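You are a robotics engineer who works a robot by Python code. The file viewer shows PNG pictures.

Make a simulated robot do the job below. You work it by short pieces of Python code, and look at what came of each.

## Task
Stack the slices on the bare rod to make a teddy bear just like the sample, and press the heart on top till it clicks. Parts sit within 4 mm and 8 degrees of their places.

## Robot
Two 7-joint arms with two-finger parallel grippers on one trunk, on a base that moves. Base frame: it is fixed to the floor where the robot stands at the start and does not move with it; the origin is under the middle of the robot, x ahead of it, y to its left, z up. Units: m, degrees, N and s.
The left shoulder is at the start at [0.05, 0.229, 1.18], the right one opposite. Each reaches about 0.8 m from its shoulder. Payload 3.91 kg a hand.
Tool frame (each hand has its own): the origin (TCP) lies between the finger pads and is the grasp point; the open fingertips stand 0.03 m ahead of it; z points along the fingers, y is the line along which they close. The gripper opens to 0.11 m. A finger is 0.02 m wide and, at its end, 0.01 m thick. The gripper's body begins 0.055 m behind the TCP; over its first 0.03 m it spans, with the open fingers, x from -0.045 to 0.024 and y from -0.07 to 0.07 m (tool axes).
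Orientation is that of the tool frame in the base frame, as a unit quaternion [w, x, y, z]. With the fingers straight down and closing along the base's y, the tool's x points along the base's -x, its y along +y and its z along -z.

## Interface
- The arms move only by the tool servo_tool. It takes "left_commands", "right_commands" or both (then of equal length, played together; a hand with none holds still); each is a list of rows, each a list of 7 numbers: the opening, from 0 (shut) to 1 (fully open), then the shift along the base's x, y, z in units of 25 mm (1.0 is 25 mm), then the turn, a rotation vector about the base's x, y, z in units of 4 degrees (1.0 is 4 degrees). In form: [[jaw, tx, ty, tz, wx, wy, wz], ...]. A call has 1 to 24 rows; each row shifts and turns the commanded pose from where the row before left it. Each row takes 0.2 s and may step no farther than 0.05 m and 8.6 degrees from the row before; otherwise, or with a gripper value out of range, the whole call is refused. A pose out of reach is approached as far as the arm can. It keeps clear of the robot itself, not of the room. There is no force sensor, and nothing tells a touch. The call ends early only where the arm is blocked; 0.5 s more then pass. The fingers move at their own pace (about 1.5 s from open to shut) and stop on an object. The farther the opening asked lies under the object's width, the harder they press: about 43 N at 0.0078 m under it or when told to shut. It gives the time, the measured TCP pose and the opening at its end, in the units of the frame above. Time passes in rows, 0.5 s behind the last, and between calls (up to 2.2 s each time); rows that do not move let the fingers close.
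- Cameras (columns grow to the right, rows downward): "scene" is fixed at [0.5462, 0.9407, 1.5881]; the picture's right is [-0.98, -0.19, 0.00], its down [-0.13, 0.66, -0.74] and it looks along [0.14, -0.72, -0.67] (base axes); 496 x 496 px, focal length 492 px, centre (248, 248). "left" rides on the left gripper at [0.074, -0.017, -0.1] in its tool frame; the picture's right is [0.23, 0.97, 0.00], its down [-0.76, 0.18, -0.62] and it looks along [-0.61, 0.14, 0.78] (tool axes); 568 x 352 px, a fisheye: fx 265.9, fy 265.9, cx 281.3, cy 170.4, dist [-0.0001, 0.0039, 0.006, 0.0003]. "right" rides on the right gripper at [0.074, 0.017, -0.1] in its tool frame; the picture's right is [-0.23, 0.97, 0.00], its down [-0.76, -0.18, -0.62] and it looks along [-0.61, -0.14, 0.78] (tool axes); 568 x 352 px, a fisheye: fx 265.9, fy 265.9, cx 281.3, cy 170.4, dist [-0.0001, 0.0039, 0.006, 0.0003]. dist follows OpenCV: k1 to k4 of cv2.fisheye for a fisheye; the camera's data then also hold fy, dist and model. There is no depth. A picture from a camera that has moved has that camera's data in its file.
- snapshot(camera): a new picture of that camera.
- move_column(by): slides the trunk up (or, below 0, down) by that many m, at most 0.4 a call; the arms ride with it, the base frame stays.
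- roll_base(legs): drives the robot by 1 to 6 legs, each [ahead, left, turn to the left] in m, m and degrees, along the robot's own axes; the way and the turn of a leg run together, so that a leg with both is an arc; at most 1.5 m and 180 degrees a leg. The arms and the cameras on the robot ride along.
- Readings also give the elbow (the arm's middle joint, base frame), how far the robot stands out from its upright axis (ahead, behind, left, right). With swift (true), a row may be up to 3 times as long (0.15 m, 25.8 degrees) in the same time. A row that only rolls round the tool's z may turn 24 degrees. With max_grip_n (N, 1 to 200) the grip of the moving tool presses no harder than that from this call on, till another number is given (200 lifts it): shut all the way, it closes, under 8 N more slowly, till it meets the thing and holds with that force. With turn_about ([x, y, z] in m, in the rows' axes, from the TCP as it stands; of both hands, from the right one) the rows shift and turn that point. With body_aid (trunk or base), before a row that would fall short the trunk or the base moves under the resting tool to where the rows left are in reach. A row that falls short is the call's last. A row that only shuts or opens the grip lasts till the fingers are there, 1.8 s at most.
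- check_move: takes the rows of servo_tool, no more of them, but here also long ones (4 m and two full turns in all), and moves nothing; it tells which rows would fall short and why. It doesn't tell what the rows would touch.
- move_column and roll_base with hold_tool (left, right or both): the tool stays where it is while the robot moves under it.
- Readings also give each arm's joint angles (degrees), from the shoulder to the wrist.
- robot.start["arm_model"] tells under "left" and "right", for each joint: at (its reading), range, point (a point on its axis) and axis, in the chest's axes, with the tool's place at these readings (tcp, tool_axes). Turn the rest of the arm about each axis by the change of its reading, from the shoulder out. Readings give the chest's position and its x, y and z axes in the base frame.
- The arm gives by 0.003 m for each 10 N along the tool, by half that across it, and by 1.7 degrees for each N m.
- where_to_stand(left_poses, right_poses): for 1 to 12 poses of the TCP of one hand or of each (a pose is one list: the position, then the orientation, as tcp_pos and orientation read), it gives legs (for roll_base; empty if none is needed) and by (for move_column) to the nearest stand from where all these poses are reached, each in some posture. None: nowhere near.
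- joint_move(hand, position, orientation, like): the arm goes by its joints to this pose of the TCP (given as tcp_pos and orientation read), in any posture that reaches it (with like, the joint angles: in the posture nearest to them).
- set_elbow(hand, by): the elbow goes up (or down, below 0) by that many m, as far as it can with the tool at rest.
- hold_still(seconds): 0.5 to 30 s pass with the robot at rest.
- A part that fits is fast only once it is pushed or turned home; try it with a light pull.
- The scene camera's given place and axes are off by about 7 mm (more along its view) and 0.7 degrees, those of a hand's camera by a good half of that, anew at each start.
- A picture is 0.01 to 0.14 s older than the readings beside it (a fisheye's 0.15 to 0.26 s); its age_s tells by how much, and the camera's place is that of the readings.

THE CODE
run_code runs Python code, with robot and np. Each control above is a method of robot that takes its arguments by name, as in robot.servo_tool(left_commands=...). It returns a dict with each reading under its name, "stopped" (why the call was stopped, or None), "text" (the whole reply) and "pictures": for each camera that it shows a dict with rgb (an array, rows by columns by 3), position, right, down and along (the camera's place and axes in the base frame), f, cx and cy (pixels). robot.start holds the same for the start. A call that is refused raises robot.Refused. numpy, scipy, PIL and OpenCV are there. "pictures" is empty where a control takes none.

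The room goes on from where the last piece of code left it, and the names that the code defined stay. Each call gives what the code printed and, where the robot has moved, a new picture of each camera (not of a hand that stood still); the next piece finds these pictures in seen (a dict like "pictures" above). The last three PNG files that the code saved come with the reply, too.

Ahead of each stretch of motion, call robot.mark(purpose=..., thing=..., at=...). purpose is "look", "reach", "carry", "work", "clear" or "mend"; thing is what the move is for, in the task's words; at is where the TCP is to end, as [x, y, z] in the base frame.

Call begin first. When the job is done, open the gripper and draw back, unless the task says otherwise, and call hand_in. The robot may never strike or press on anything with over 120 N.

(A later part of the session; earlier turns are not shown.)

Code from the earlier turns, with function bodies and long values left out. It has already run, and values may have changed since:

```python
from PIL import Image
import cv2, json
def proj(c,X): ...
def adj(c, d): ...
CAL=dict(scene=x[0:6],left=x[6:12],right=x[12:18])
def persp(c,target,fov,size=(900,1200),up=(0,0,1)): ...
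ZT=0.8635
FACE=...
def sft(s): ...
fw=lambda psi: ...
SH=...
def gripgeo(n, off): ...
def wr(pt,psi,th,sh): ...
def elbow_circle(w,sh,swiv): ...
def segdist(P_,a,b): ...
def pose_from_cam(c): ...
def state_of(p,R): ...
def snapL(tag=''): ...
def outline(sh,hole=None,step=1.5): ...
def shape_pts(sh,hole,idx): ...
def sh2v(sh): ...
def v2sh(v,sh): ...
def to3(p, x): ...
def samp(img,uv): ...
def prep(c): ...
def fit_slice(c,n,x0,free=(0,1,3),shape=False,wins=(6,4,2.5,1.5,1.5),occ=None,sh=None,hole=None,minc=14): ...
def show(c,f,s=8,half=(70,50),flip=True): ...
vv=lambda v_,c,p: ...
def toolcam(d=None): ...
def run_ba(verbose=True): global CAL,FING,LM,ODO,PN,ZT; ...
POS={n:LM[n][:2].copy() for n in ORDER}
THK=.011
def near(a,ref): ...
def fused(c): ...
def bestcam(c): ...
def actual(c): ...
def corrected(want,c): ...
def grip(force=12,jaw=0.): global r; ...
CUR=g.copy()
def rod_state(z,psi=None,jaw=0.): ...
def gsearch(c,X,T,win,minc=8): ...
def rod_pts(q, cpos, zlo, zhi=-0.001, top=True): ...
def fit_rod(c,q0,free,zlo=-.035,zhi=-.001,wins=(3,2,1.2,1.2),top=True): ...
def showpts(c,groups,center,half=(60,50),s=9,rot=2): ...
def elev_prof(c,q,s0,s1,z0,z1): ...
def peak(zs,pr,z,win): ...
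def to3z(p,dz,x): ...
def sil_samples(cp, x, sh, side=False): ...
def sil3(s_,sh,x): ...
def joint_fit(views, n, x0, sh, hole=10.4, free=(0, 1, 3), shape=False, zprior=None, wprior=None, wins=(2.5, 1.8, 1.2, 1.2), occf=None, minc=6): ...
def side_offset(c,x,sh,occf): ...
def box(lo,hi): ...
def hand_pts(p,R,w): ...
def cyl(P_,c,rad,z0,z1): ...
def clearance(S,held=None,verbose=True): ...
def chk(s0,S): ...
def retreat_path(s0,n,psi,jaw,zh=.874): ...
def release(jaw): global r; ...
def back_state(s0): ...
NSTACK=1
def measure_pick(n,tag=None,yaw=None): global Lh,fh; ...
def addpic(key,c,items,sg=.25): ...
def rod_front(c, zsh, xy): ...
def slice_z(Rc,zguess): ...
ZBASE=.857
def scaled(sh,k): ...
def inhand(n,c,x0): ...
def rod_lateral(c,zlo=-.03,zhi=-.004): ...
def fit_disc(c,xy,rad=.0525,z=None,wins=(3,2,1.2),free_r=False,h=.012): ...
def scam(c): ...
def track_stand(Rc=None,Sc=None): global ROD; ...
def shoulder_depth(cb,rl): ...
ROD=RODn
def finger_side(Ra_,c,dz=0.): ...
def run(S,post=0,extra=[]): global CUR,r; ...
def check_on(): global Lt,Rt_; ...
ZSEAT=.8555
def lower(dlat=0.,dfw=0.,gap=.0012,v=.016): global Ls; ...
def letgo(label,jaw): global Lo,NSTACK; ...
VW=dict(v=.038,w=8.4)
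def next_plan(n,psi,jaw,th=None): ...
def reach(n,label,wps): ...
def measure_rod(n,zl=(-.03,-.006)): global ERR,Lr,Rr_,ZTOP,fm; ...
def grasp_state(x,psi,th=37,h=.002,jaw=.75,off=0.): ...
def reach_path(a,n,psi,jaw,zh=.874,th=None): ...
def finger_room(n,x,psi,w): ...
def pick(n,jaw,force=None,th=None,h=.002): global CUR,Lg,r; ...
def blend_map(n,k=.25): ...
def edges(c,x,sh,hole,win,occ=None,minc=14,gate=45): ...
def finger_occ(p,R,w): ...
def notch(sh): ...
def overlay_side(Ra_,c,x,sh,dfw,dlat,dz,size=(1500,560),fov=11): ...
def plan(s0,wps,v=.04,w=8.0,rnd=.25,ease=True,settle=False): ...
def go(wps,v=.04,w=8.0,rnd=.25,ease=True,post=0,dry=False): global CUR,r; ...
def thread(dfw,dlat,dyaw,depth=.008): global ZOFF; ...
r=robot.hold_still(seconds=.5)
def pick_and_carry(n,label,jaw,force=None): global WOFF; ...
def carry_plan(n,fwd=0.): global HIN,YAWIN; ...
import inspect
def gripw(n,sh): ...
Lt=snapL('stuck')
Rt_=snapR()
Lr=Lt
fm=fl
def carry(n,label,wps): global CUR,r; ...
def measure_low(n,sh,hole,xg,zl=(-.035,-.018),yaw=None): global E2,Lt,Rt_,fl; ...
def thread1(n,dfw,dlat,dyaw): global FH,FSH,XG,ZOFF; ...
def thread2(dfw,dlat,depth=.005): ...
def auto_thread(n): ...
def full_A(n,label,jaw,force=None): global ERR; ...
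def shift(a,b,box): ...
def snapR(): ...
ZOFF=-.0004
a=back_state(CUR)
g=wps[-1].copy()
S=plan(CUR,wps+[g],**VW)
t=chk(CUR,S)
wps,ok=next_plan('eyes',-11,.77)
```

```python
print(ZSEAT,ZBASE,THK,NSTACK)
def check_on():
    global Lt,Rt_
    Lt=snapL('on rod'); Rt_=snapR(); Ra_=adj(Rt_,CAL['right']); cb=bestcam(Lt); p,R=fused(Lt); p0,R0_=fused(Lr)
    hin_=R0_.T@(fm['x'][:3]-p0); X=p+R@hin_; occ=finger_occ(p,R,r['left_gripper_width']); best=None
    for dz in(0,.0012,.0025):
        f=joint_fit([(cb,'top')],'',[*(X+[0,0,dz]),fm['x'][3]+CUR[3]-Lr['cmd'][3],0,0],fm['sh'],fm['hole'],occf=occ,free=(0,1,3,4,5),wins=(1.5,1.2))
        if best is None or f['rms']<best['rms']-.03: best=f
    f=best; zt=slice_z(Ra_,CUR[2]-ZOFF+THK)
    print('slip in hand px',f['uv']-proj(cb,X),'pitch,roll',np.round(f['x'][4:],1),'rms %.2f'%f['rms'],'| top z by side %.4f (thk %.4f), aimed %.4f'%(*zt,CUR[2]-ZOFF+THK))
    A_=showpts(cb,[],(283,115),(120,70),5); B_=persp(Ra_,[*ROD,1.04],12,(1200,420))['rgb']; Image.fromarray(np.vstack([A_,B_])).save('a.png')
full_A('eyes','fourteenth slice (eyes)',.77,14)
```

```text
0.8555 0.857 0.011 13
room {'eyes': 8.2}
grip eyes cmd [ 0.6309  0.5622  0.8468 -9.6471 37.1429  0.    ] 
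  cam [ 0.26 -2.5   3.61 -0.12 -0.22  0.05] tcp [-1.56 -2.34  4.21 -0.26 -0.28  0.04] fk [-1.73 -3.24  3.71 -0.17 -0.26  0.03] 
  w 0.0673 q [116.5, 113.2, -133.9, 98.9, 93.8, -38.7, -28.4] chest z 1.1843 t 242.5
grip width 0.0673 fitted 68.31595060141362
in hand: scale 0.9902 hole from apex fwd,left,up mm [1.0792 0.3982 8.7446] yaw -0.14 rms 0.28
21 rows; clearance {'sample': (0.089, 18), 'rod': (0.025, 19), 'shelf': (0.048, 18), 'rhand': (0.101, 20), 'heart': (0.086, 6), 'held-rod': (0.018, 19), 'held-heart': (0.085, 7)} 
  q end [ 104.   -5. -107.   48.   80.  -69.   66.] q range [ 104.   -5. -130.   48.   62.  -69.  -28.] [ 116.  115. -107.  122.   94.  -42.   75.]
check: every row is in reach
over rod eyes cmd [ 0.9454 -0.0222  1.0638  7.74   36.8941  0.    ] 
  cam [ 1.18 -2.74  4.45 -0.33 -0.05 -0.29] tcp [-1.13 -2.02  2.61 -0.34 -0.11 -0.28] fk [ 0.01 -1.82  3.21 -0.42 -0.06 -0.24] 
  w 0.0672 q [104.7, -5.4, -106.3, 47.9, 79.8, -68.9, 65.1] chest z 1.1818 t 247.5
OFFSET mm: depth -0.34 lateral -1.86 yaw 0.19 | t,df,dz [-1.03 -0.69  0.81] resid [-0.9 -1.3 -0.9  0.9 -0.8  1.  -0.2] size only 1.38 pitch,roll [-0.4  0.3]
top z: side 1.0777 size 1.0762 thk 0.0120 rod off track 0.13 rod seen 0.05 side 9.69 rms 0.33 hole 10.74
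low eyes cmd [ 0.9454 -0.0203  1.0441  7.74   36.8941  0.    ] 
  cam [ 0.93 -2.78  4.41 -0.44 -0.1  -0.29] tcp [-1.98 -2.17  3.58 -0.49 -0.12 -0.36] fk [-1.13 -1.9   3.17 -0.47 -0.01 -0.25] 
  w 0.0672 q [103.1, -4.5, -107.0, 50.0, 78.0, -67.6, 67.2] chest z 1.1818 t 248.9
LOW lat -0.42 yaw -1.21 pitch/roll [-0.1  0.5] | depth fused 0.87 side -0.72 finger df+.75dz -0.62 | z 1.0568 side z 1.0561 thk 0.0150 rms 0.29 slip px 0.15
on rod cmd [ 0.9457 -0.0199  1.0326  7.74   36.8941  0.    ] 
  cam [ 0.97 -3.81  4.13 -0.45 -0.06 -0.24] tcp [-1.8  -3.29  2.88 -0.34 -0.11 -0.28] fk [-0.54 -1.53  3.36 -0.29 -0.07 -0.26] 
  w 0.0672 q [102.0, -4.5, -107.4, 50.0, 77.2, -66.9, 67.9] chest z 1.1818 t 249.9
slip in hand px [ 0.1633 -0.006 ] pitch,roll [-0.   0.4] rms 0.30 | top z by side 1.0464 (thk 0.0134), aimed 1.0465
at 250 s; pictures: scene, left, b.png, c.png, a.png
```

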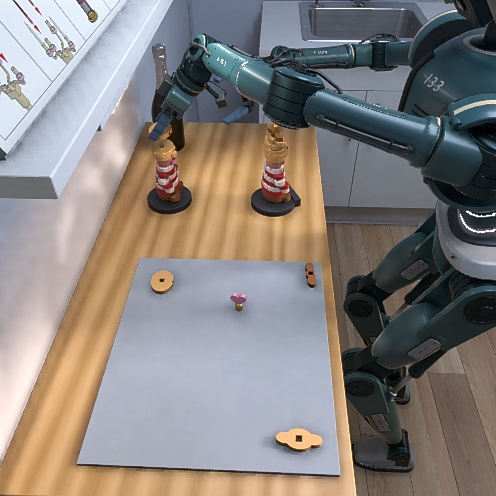

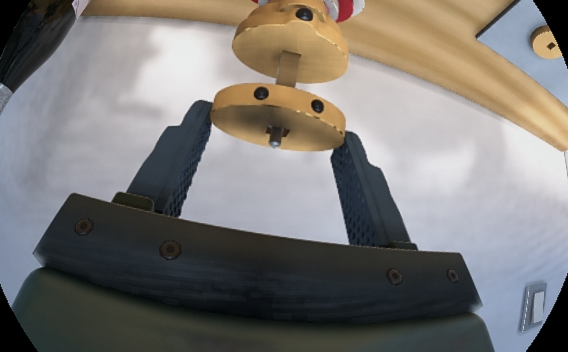

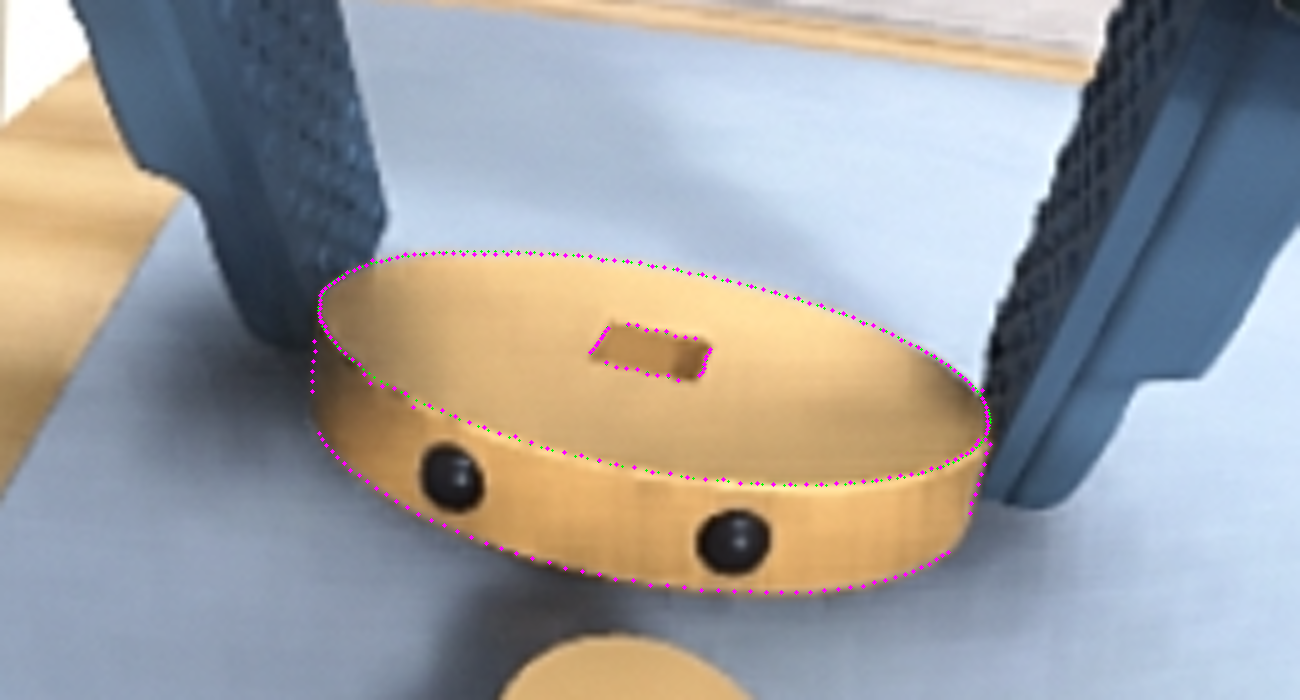

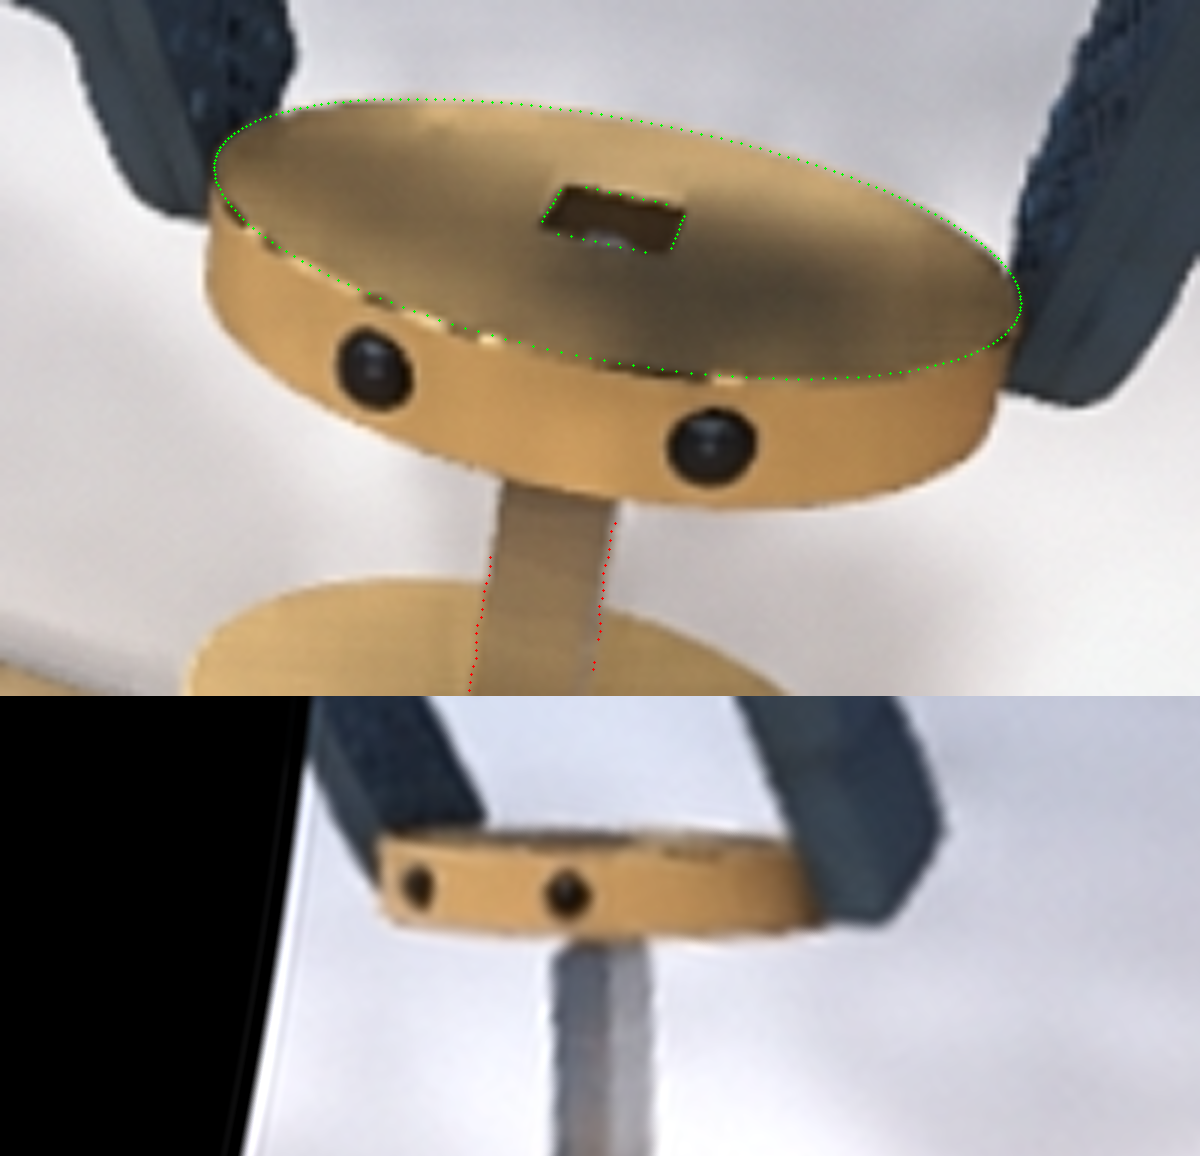

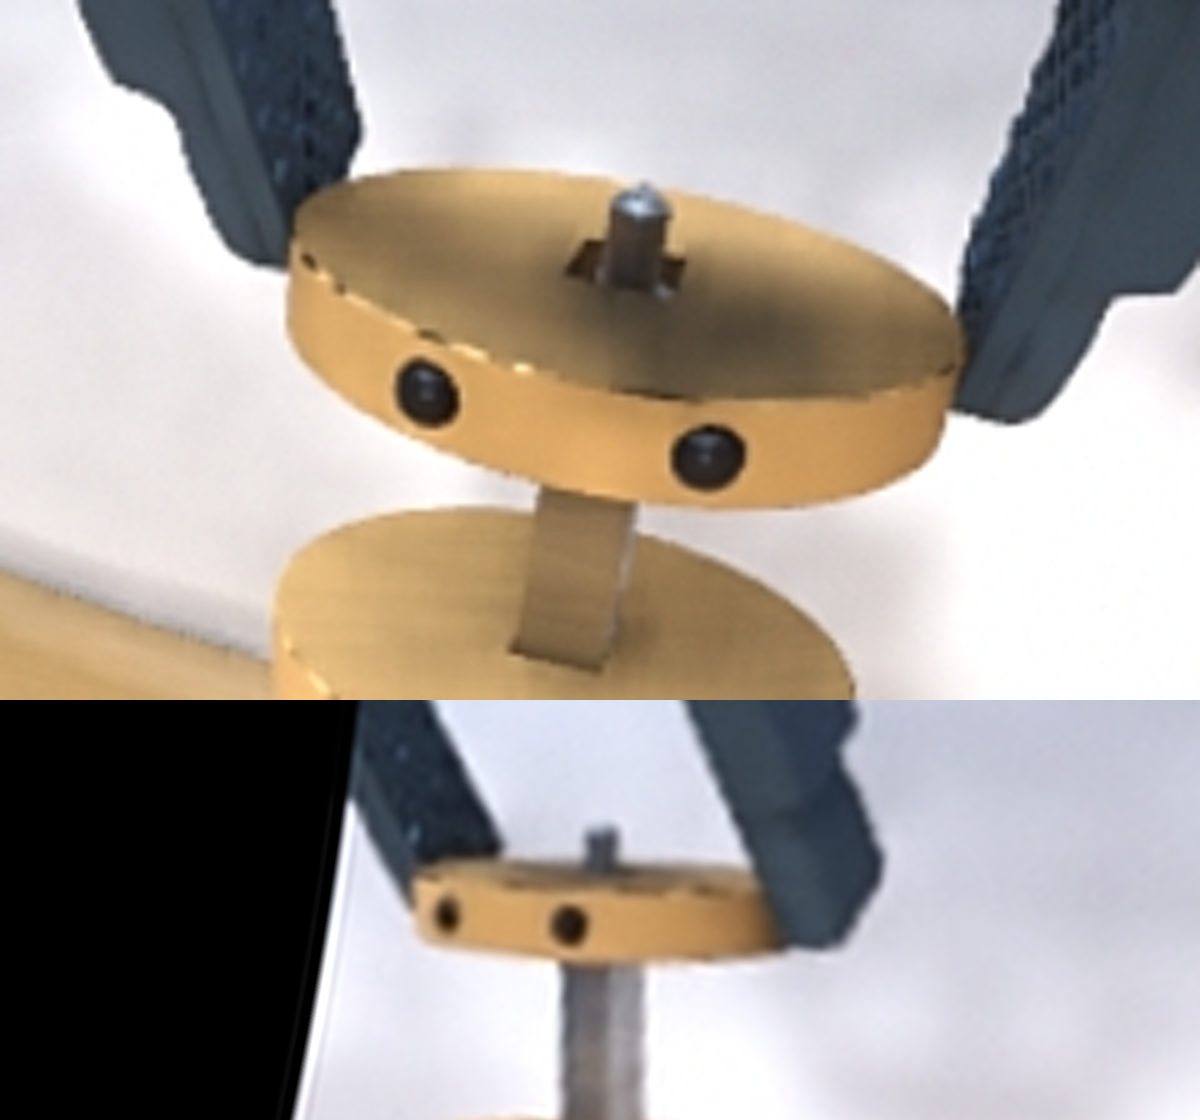

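```python
lower(-.0003,.0002,gap=.0018,v=.013); letgo('fourteenth slice',.78)
wps,ok=next_plan('tanA',13.3,.7); print(ok, POS['tanA'])
if ok: reach('tanA','fifteenth slice (wide tan oval)',wps)
```

```text
seat cmd [ 0.946  -0.0202  0.9974  7.74   36.8941  0.    ] 
  cam [ 1.15 -3.54  4.72 -0.31  0.03 -0.25] tcp [-0.19 -3.36  4.6  -0.31  0.   -0.18] fk [-0.38 -3.04  4.02 -0.3  -0.05 -0.14] 
  w 0.0672 q [99.6, -5.2, -110.7, 49.9, 76.6, -63.7, 70.2] chest z 1.1813 t 251.1
released cmd [ 0.946  -0.0202  0.9974  7.74   36.8941  0.78  ] 
  cam [ 0.74 -3.    3.77 -0.25  0.05 -0.25] tcp [-1.29 -2.76  4.1  -0.31  0.   -0.18] fk [-0.74 -4.09  4.09 -0.33 -0.11 -0.27] 
  w 0.0857 q [99.6, -5.2, -110.6, 50.0, 76.6, -63.7, 70.3] chest z 1.1813 t 251.7
settled by mm [ 0.2251  1.012  -0.8619] px [ 2.0364 -0.9002] yaw 186.9
12 rows; clearance {'sample': (0.058, 1), 'rod': (0.015, 2), 'shelf': (0.089, 1), 'rhand': (0.086, 0), 'heart': (0.071, 11)} 
  q end [  98.   42. -126.   95.   50.  -50.   89.] q range [  98.   -3. -126.   55.   50.  -68.   73.] [ 109.   43. -110.   98.   77.  -50.   89.]
check: every row is in reach
True [0.8654 0.2699]
stand moved mm: side [-2.1686 -1.0262] 119 scene [-2.5706 -1.462 ] 143 ROD [ 0.9445 -0.0223]
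hover tanA cmd [ 0.8639  0.2696  0.874  13.3    37.      0.7   ] 
  cam [ 0.63 -1.    4.21 -0.08  0.08 -0.03] tcp [-0.73 -1.71  3.08 -0.11 -0.13 -0.04] fk [-0.76 -1.23  5.71 -0.04  0.06 -0.11] 
  w 0.0775 q [97.7, 42.8, -124.1, 95.3, 49.9, -51.1, 88.5] chest z 1.1837 t 254.8
tanA x [  0.8686   0.271    0.8588 193.3255] vs map mm [3.2241 1.1412] shape [22.8375 30.1963] hole 10.65 rms 0.25 223
at 255 s; pictures: scene, left, b.png, a.png
```

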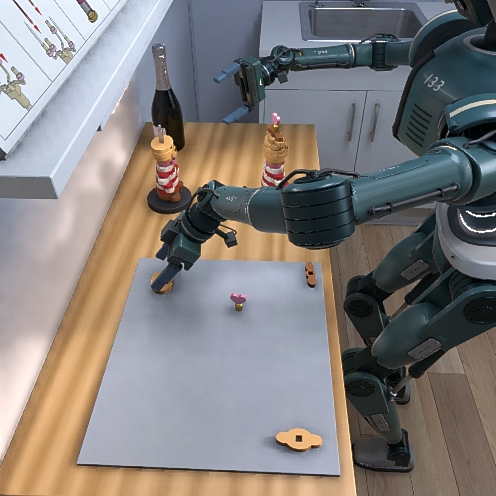

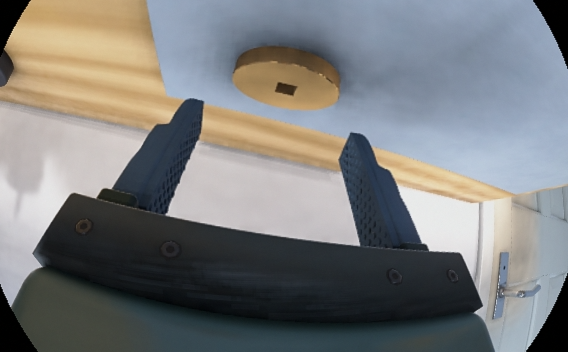

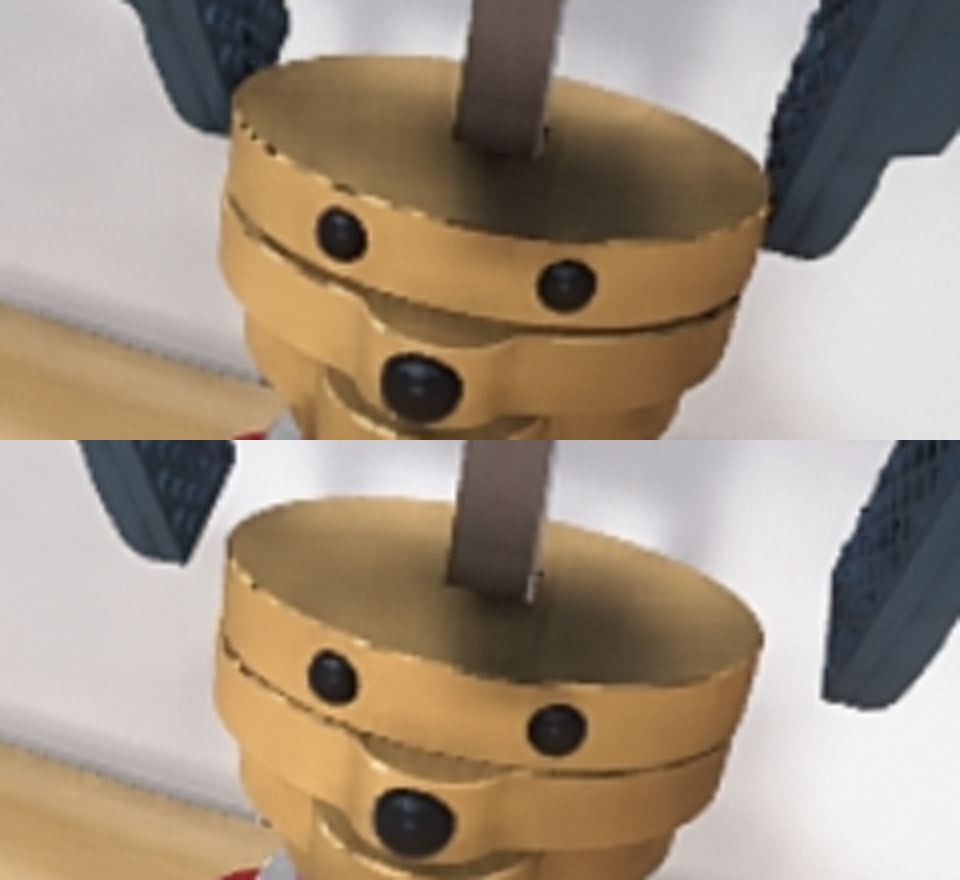

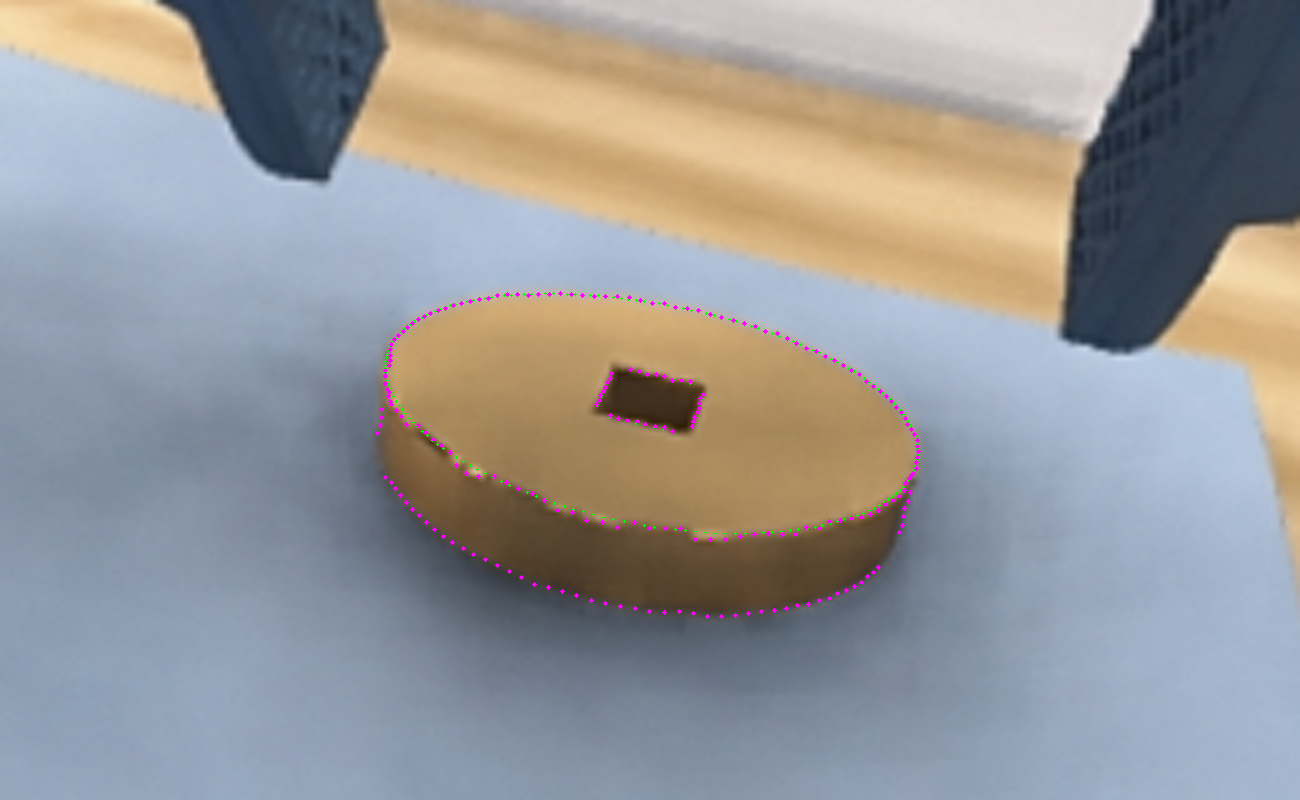

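```python
src=inspect.getsource(clearance)
src=src.replace("        if HEART_ON_TRAY: d['heart']","        d['stack']=stack_d(P_)\n        if HEART_ON_TRAY: d['heart']").replace("(('held-rod',","(('held-stack',stack_d(ring).min()-.005),('held-rod',")
def stack_d(P_): return np.minimum(cyl(P_,ROD,.052,.84,.945),cyl(P_,ROD,.036,.84,ZSEAT+THK*NSTACK+.001))
exec(src)
_mr=inspect.getsource(measure_rod).replace("zl=(-.03,-.006)):","zl=None):").replace("    Lr=snapL(","    zs_=ZSEAT+THK*NSTACK+.003-ZSH; zl=zl or (max(-.024,zs_),-.002)\n    Lr=snapL(").replace("zlo=-.016,zhi=-.002","zlo=max(-.016,zs_+.001),zhi=-.001")
exec(_mr)
_ml=inspect.getsource(measure_low).replace("    best=None\n","    best=None; zs_=ZSEAT+THK*NSTACK+.003-ZSH; zl=(max(-.028,zs_),ZLOW)\n").replace("zlo=-.026,zhi=-.014","zlo=max(-.022,zs_+.001),zhi=-.001")
exec(_ml); ZLOW=-.010
ERR=None; pick_and_carry('tanA','fifteenth slice (wide tan oval)',.7,14)
```

```text
room {'tanA': 8.3}
grip tanA cmd [ 0.8665  0.2717  0.8459 13.3985 36.9773  0.    ] 
  cam [ 0.26 -2.76  3.59 -0.21  0.07 -0.03] tcp [-0.6  -2.24  4.11 -0.17 -0.1   0.07] fk [-2.23 -1.26  5.21 -0.19  0.03 -0.03] 
  w 0.059 q [93.5, 41.8, -123.8, 92.5, 46.6, -49.2, 90.2] chest z 1.1837 t 257.7
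grip width 0.059 fitted 60.39253094517402
in hand: scale 0.9875 hole from apex fwd,left,up mm [2.1785 0.3684 9.2732] yaw -0.07 rms 0.27
12 rows; clearance {'sample': (0.092, 10), 'rod': (0.021, 10), 'shelf': (0.047, 9), 'rhand': (0.1, 11), 'stack': (0.048, 8), 'heart': (0.067, 0), 'held-stack': (0.046, 8), 'held-rod': (0.015, 10), 'held-heart': (0.125, 0)} 
  q end [ 105.   -5. -107.   49.   80.  -69.   66.] q range [  95.   -5. -124.   49.   49.  -69.   66.] [ 108.   43. -107.   96.   80.  -50.   88.]
check: every row is in reach
over rod tanA cmd [ 0.9442 -0.0222  1.0632  7.6696 36.9973  0.    ] 
  cam [ 1.14 -2.1   2.62  0.01 -0.09 -0.3 ] tcp [-1.62 -2.75  3.16  0.13 -0.07 -0.19] fk [-0.87 -2.35  4.44  0.03 -0.06 -0.24] 
  w 0.059 q [105.1, -5.5, -107.4, 48.5, 80.4, -68.6, 66.2] chest z 1.1842 t 260.9
OFFSET mm: depth -0.33 lateral -1.44 yaw 0.57 | t,df,dz [-1.31 -0.77  0.75] resid [-0.6 -1.6 -0.7  1.2 -0.9  0.9 -0.8] size only 1.74 pitch,roll [-0.3  0.1]
top z: side 1.0772 size 1.0757 thk 0.0120 rod off track 0.08 rod seen -0.26 side 9.84 rms 0.28 hole 10.78
at 261 s; pictures: scene, left, b.png, a.png
```

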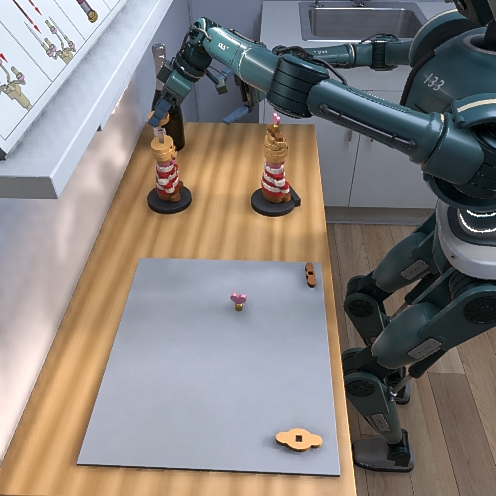

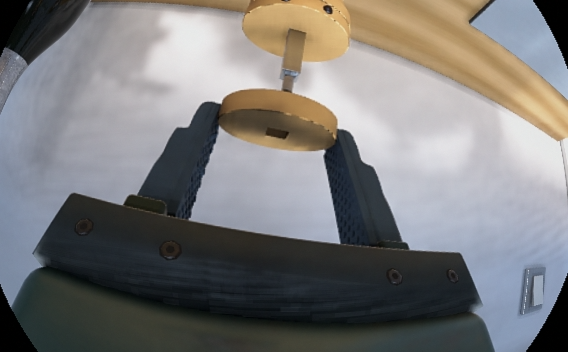

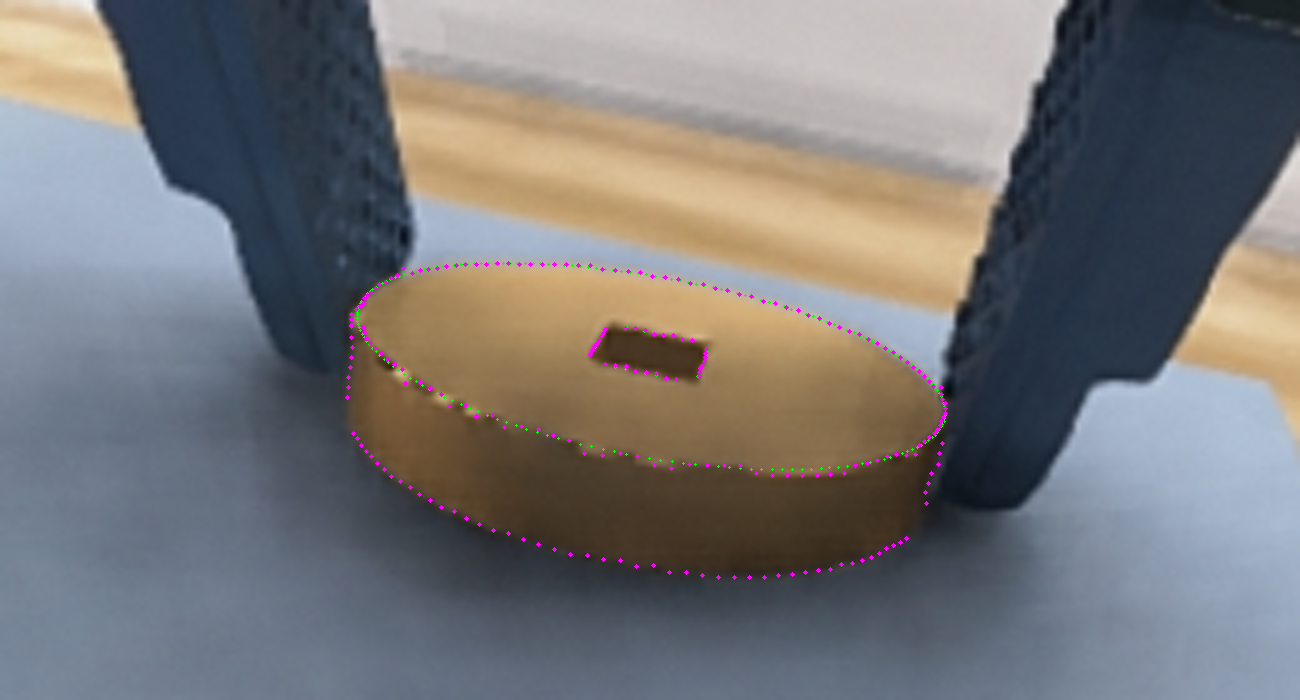

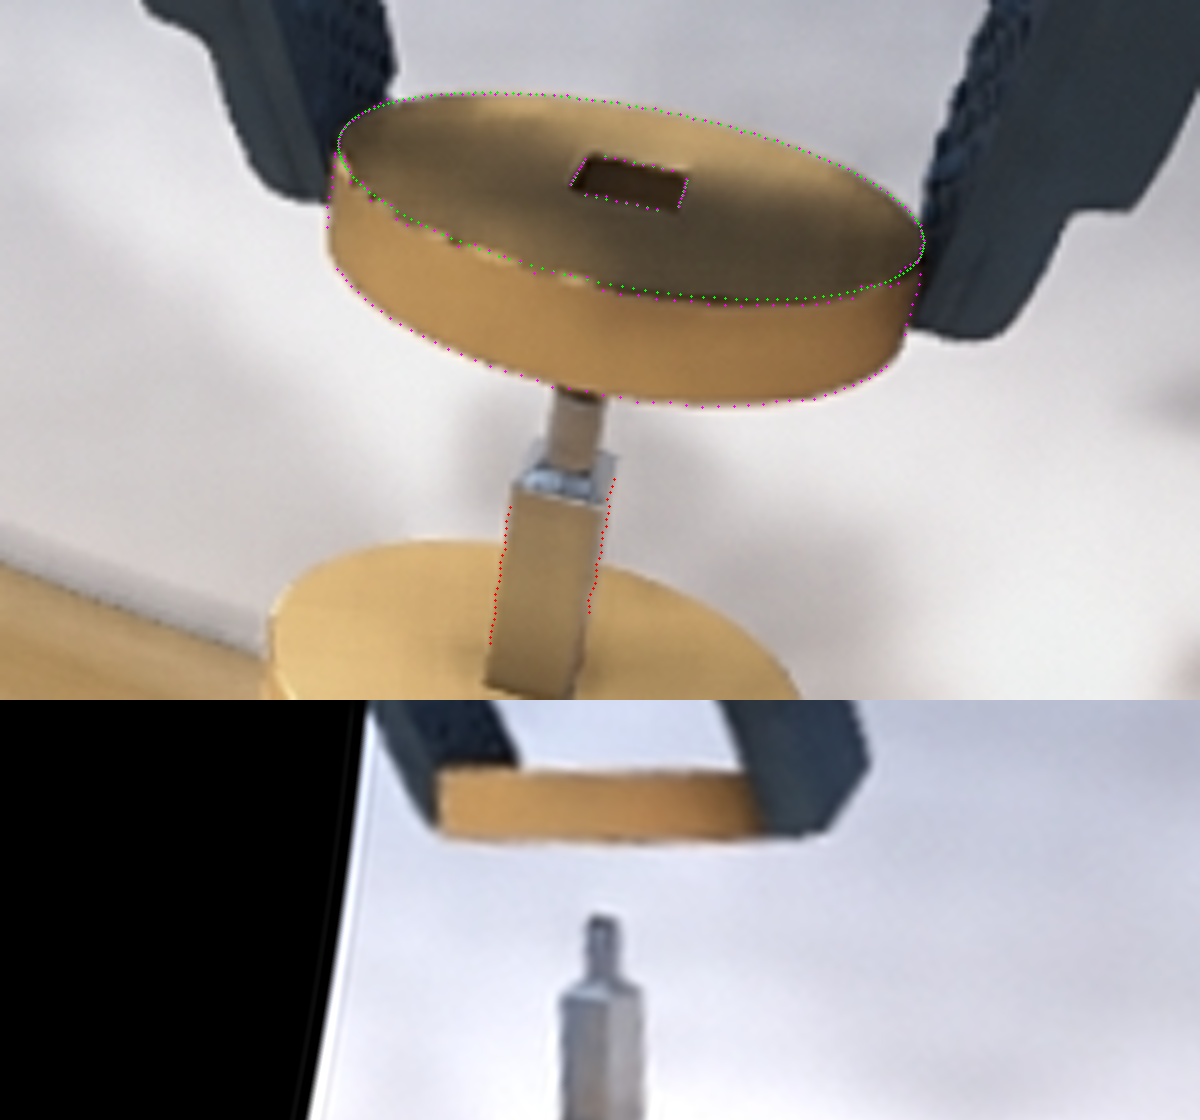

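```python
auto_thread('tanA')
```

```text
low tanA cmd [ 0.9443 -0.0207  1.044   7.6696 36.9973  0.    ] 
  cam [-0.22 -3.46  4.59  0.01  0.04 -0.31] tcp [-0.23 -3.02  4.64  0.13 -0.07 -0.19] fk [-1.24 -2.05  5.55  0.01  0.02 -0.29] 
  w 0.059 q [103.6, -4.8, -108.1, 50.1, 78.8, -67.3, 68.0] chest z 1.1842 t 262.3
LOW lat -0.32 yaw 0.40 pitch/roll [0.1 0.1] | depth fused 1.32 side -0.30 finger df+.75dz -1.26 | z 1.0582 side z 1.0572 thk 0.0144 rms 0.27 slip px 0.03
on rod cmd [ 0.9444 -0.0205  1.0325  7.6696 36.9973  0.    ] 
  cam [ 1.01 -1.72  4.6   0.09  0.04 -0.28] tcp [-0.75 -2.99  4.14  0.13 -0.07 -0.19] fk [-0.83 -2.02  5.62  0.06  0.08 -0.2 ] 
  w 0.059 q [102.5, -4.8, -108.5, 50.3, 77.8, -66.6, 68.8] chest z 1.1842 t 263.4
slip in hand px [ 0.0307 -0.0158] pitch,roll [0.1 0. ] rms 0.30 | top z by side 1.0454 (thk 0.0162), aimed 1.0465
at 263 s; pictures: scene, left, c.png, a.png
```

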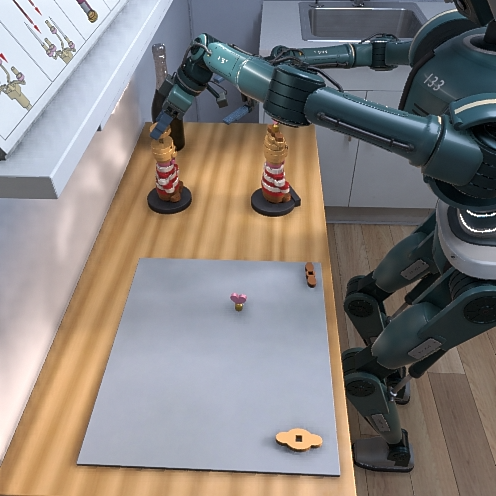

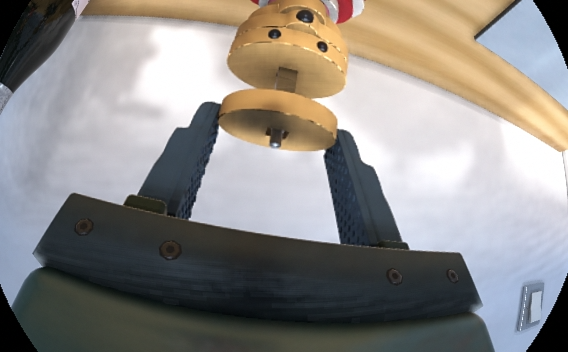

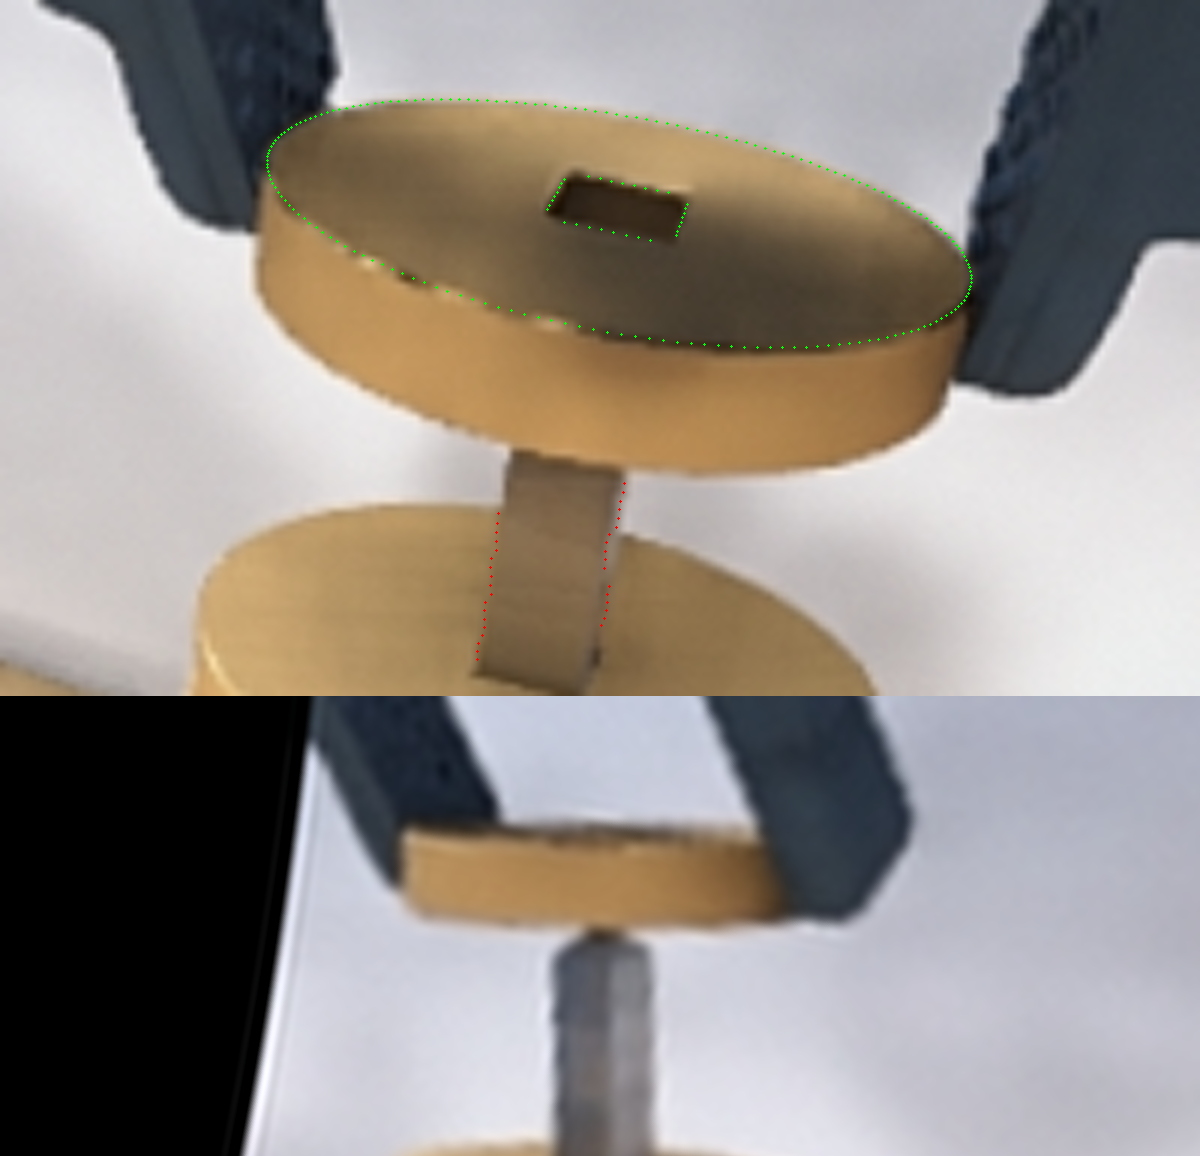

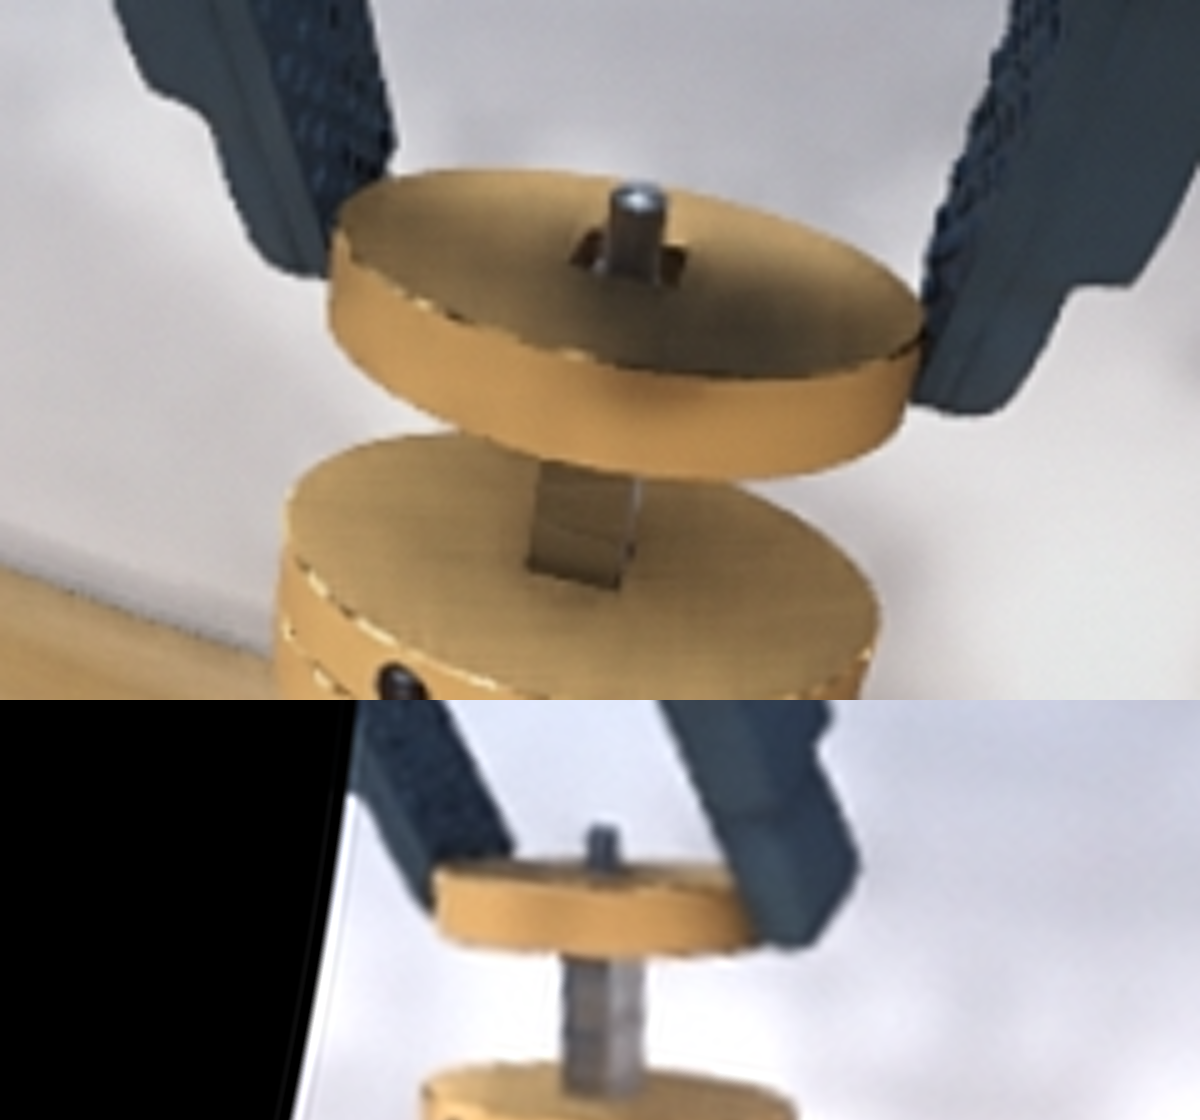

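```python
lower(0.,.0002,gap=.0018,v=.012); letgo('fifteenth slice',.71)
W={}
for psi in(-84,96):
    W[psi]=next_plan('tanEars',psi,.81); print(psi,W[psi][1],POS['tanEars'])
    g=W[psi][0][-1].copy(); g[2]=.846; S=plan(CUR,W[psi][0]+[g],**VW); clearance(S); chk(CUR,S)
```

```text
seat cmd [ 0.9446 -0.0204  1.0083  7.6696 36.9973  0.    ] 
  cam [ 0.25 -1.66  4.63  0.17  0.04 -0.18] tcp [-1.85 -2.82  5.45  0.13 -0.07 -0.19] fk [-0.68 -1.77  5.44  0.19 -0.06 -0.29] 
  w 0.059 q [100.1, -4.8, -109.2, 50.5, 75.9, -65.1, 70.4] chest z 1.1842 t 264.4
released cmd [ 0.9446 -0.0204  1.0083  7.6696 36.9973  0.71  ] 
  cam [ 0.05 -4.35  5.67 -0.17 -0.04 -0.11] tcp [ 0.01 -3.71  4.66 -0.2   0.05 -0.08] fk [-1.21 -2.79  5.19 -0.3  -0.   -0.09] 
  w 0.0779 q [100.1, -4.8, -109.2, 50.7, 75.8, -65.0, 70.1] chest z 1.1842 t 265.0
settled by mm [-1.7175 -0.1987 -1.4222] px [ 1.0723 -3.8362] yaw 185.8
22 rows; clearance {'sample': (0.059, 1), 'rod': (0.02, 1), 'shelf': (0.081, 1), 'rhand': (0.087, 0), 'stack': (0.006, 0), 'heart': (0.083, 12)} 
  q end [ 108.   99. -129.   72.  128.  -85. -119.] q range [ 102.   -3. -129.   56.   72.  -92. -119.] [ 111.  104. -108.  115.  128.  -43.   74.]
check: every row is in reach
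-84 True [0.5454 0.5576]
23 rows; clearance {'sample': (0.059, 1), 'rod': (0.02, 1), 'shelf': (0.081, 1), 'rhand': (0.087, 0), 'stack': (0.006, 0), 'heart': (0.084, 12)} 
  q end [ 107.   96. -137.   70.  134.  -80. -124.] q range [ 102.   -3. -137.   55.   72.  -91. -124.] [ 111.  104. -108.  115.  134.  -43.   74.]
check: every row is in reach
22 rows; clearance {'sample': (0.057, 2), 'rod': (0.014, 2), 'shelf': (0.081, 1), 'rhand': (0.087, 0), 'stack': (0.006, 0), 'heart': (0.086, 13)} 
  q end [ 121.  100. -144.  120.   42.  -93.  125.] q range [ 102.   -3. -144.   55.   42. -102.   72.] [ 124.  102. -109.  128.   76.  -67.  132.]
check: every row is in reach
96 True [0.5454 0.5576]
23 rows; clearance {'sample': (0.057, 2), 'rod': (0.013, 2), 'shelf': (0.081, 1), 'rhand': (0.087, 0), 'stack': (0.006, 0), 'heart': (0.086, 13)} 
  q end [ 114.   95. -145.  117.   42.  -87.  131.] q range [ 102.   -3. -145.   55.   42. -102.   72.] [ 124.  102. -109.  128.   76.  -67.  133.]
check: every row is in reach
at 265 s; pictures: scene, left, b.png
```

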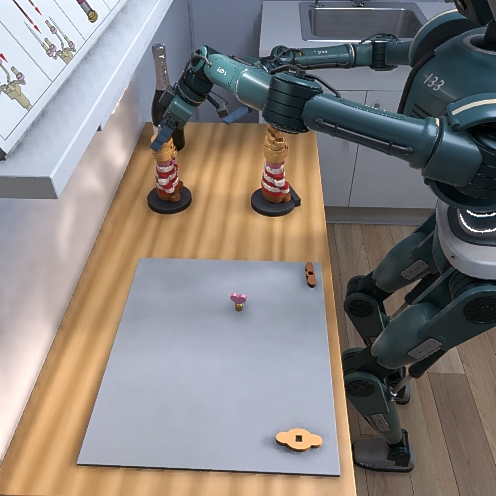

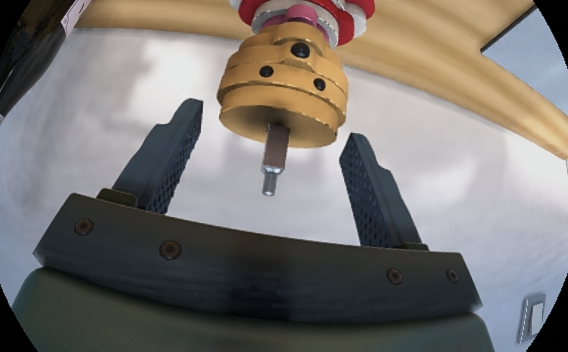

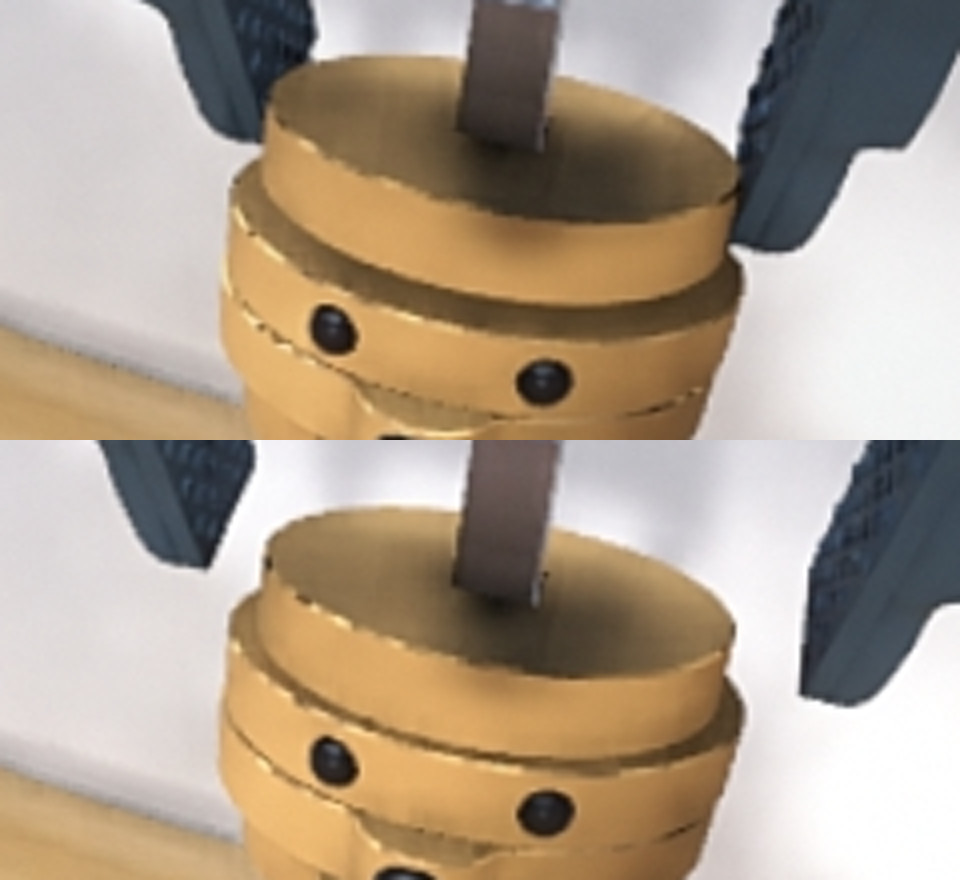

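```python
Sc=robot.snapshot(camera='scene')['pictures']['scene']; Sa_=scam(Sc); ims=[]
for n in('tanEars','brEars'):
    f=fit_slice(Sa_,n,[*POS[n],ZT,FACE[n],0,0],minc=6,wins=(2,1.5,1.2))
    g=joint_fit([(Sa_,'top')],n,f['x'],SH[n],10.5,shape=True,wins=(1.5,1.2,1.))
    print(n,g['x'],np.round(g['sh'],1).tolist(),g['rms'])
    # top-down rectification
    a=np.radians(FACE[n]); gx,gy=np.meshgrid(np.linspace(-.05,.05,600),np.linspace(.035,-.035,420))
    X=np.r_[g['x'][:2],ZT]+gy[...,None]*fw(FACE[n])+gx[...,None]*fw(FACE[n]-90); uv=proj(Sa_,X).astype(np.float32)-.5
    im=cv2.remap(Sc['rgb'],uv[...,0],uv[...,1],cv2.INTER_LANCZOS4); cv2.line(im,(0,210),(600,210),(0,255,0),1); ims.append(im)
Image.fromarray(np.hstack(ims)).save('a.png')
```

```text
tanEars [  0.5454   0.5576   0.8588 -83.7299   0.       0.    ] [[0.0, 0.0, 16.7, 22.2], [0.2, 22.7, 8.9, 13.2], [0.2, -22.7, 8.9, 13.2]] 0.21179877680282042
brEars [  0.5644   0.1901   0.8588 193.1951   0.       0.    ] [[0.0, 0.0, 9.2, 8.0], [0.3, 19.5, 8.6, 14.0], [0.3, -19.5, 8.6, 14.0]] 0.31670664976221297
at 265 s; pictures: a.png
```

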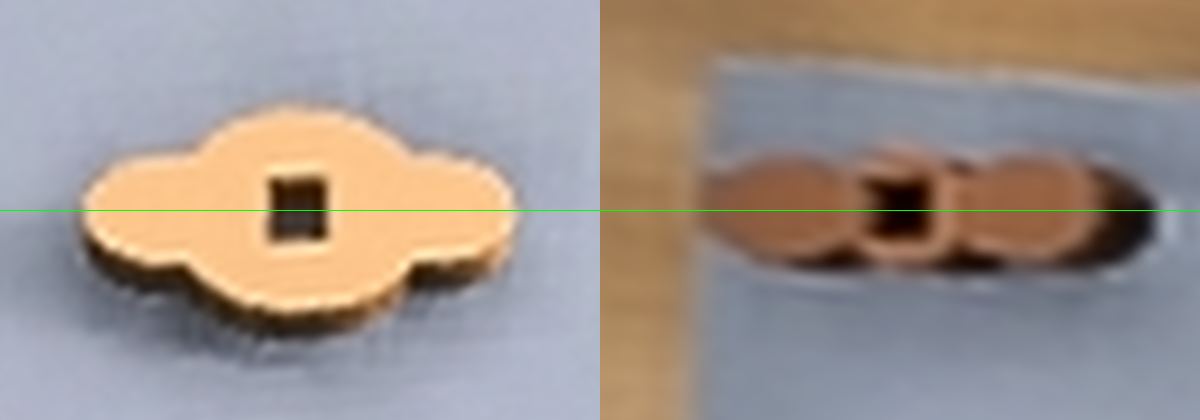

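```python
SH['tanEars']=[(0,0,16.7,22.2),(0,22.7,8.9,13.2),(0,-22.7,8.9,13.2)]
reach('tanEars','sixteenth slice (tan with ears)',W[96][0])
```

```text
stand moved mm: side [-2.185  -0.9646] 118 scene [-2.4501 -1.4714] 145 ROD [ 0.9446 -0.0223]
hover tanEars cmd [ 0.5456  0.5561  0.874  96.     37.      0.81  ] 
  cam [ 2.59 -2.76  3.23 -0.02  0.02  0.12] tcp [ 0.92 -3.35  3.51 -0.05  0.08  0.14] fk [ 1.45 -3.36  2.97  0.01 -0.    0.22] 
  w 0.0887 q [105.8, 97.2, -130.7, 120.3, 44.6, -91.6, 127.6] chest z 1.1851 t 270.5
tanEars x [  0.5462   0.5576   0.8588 275.99  ] vs map mm [ 0.7637 -0.0077] shape [16.7912 21.7402  0.0004 22.1286  8.9332 13.9276] hole 10.55 rms 0.26 223
at 271 s; pictures: scene, left, a.png
```

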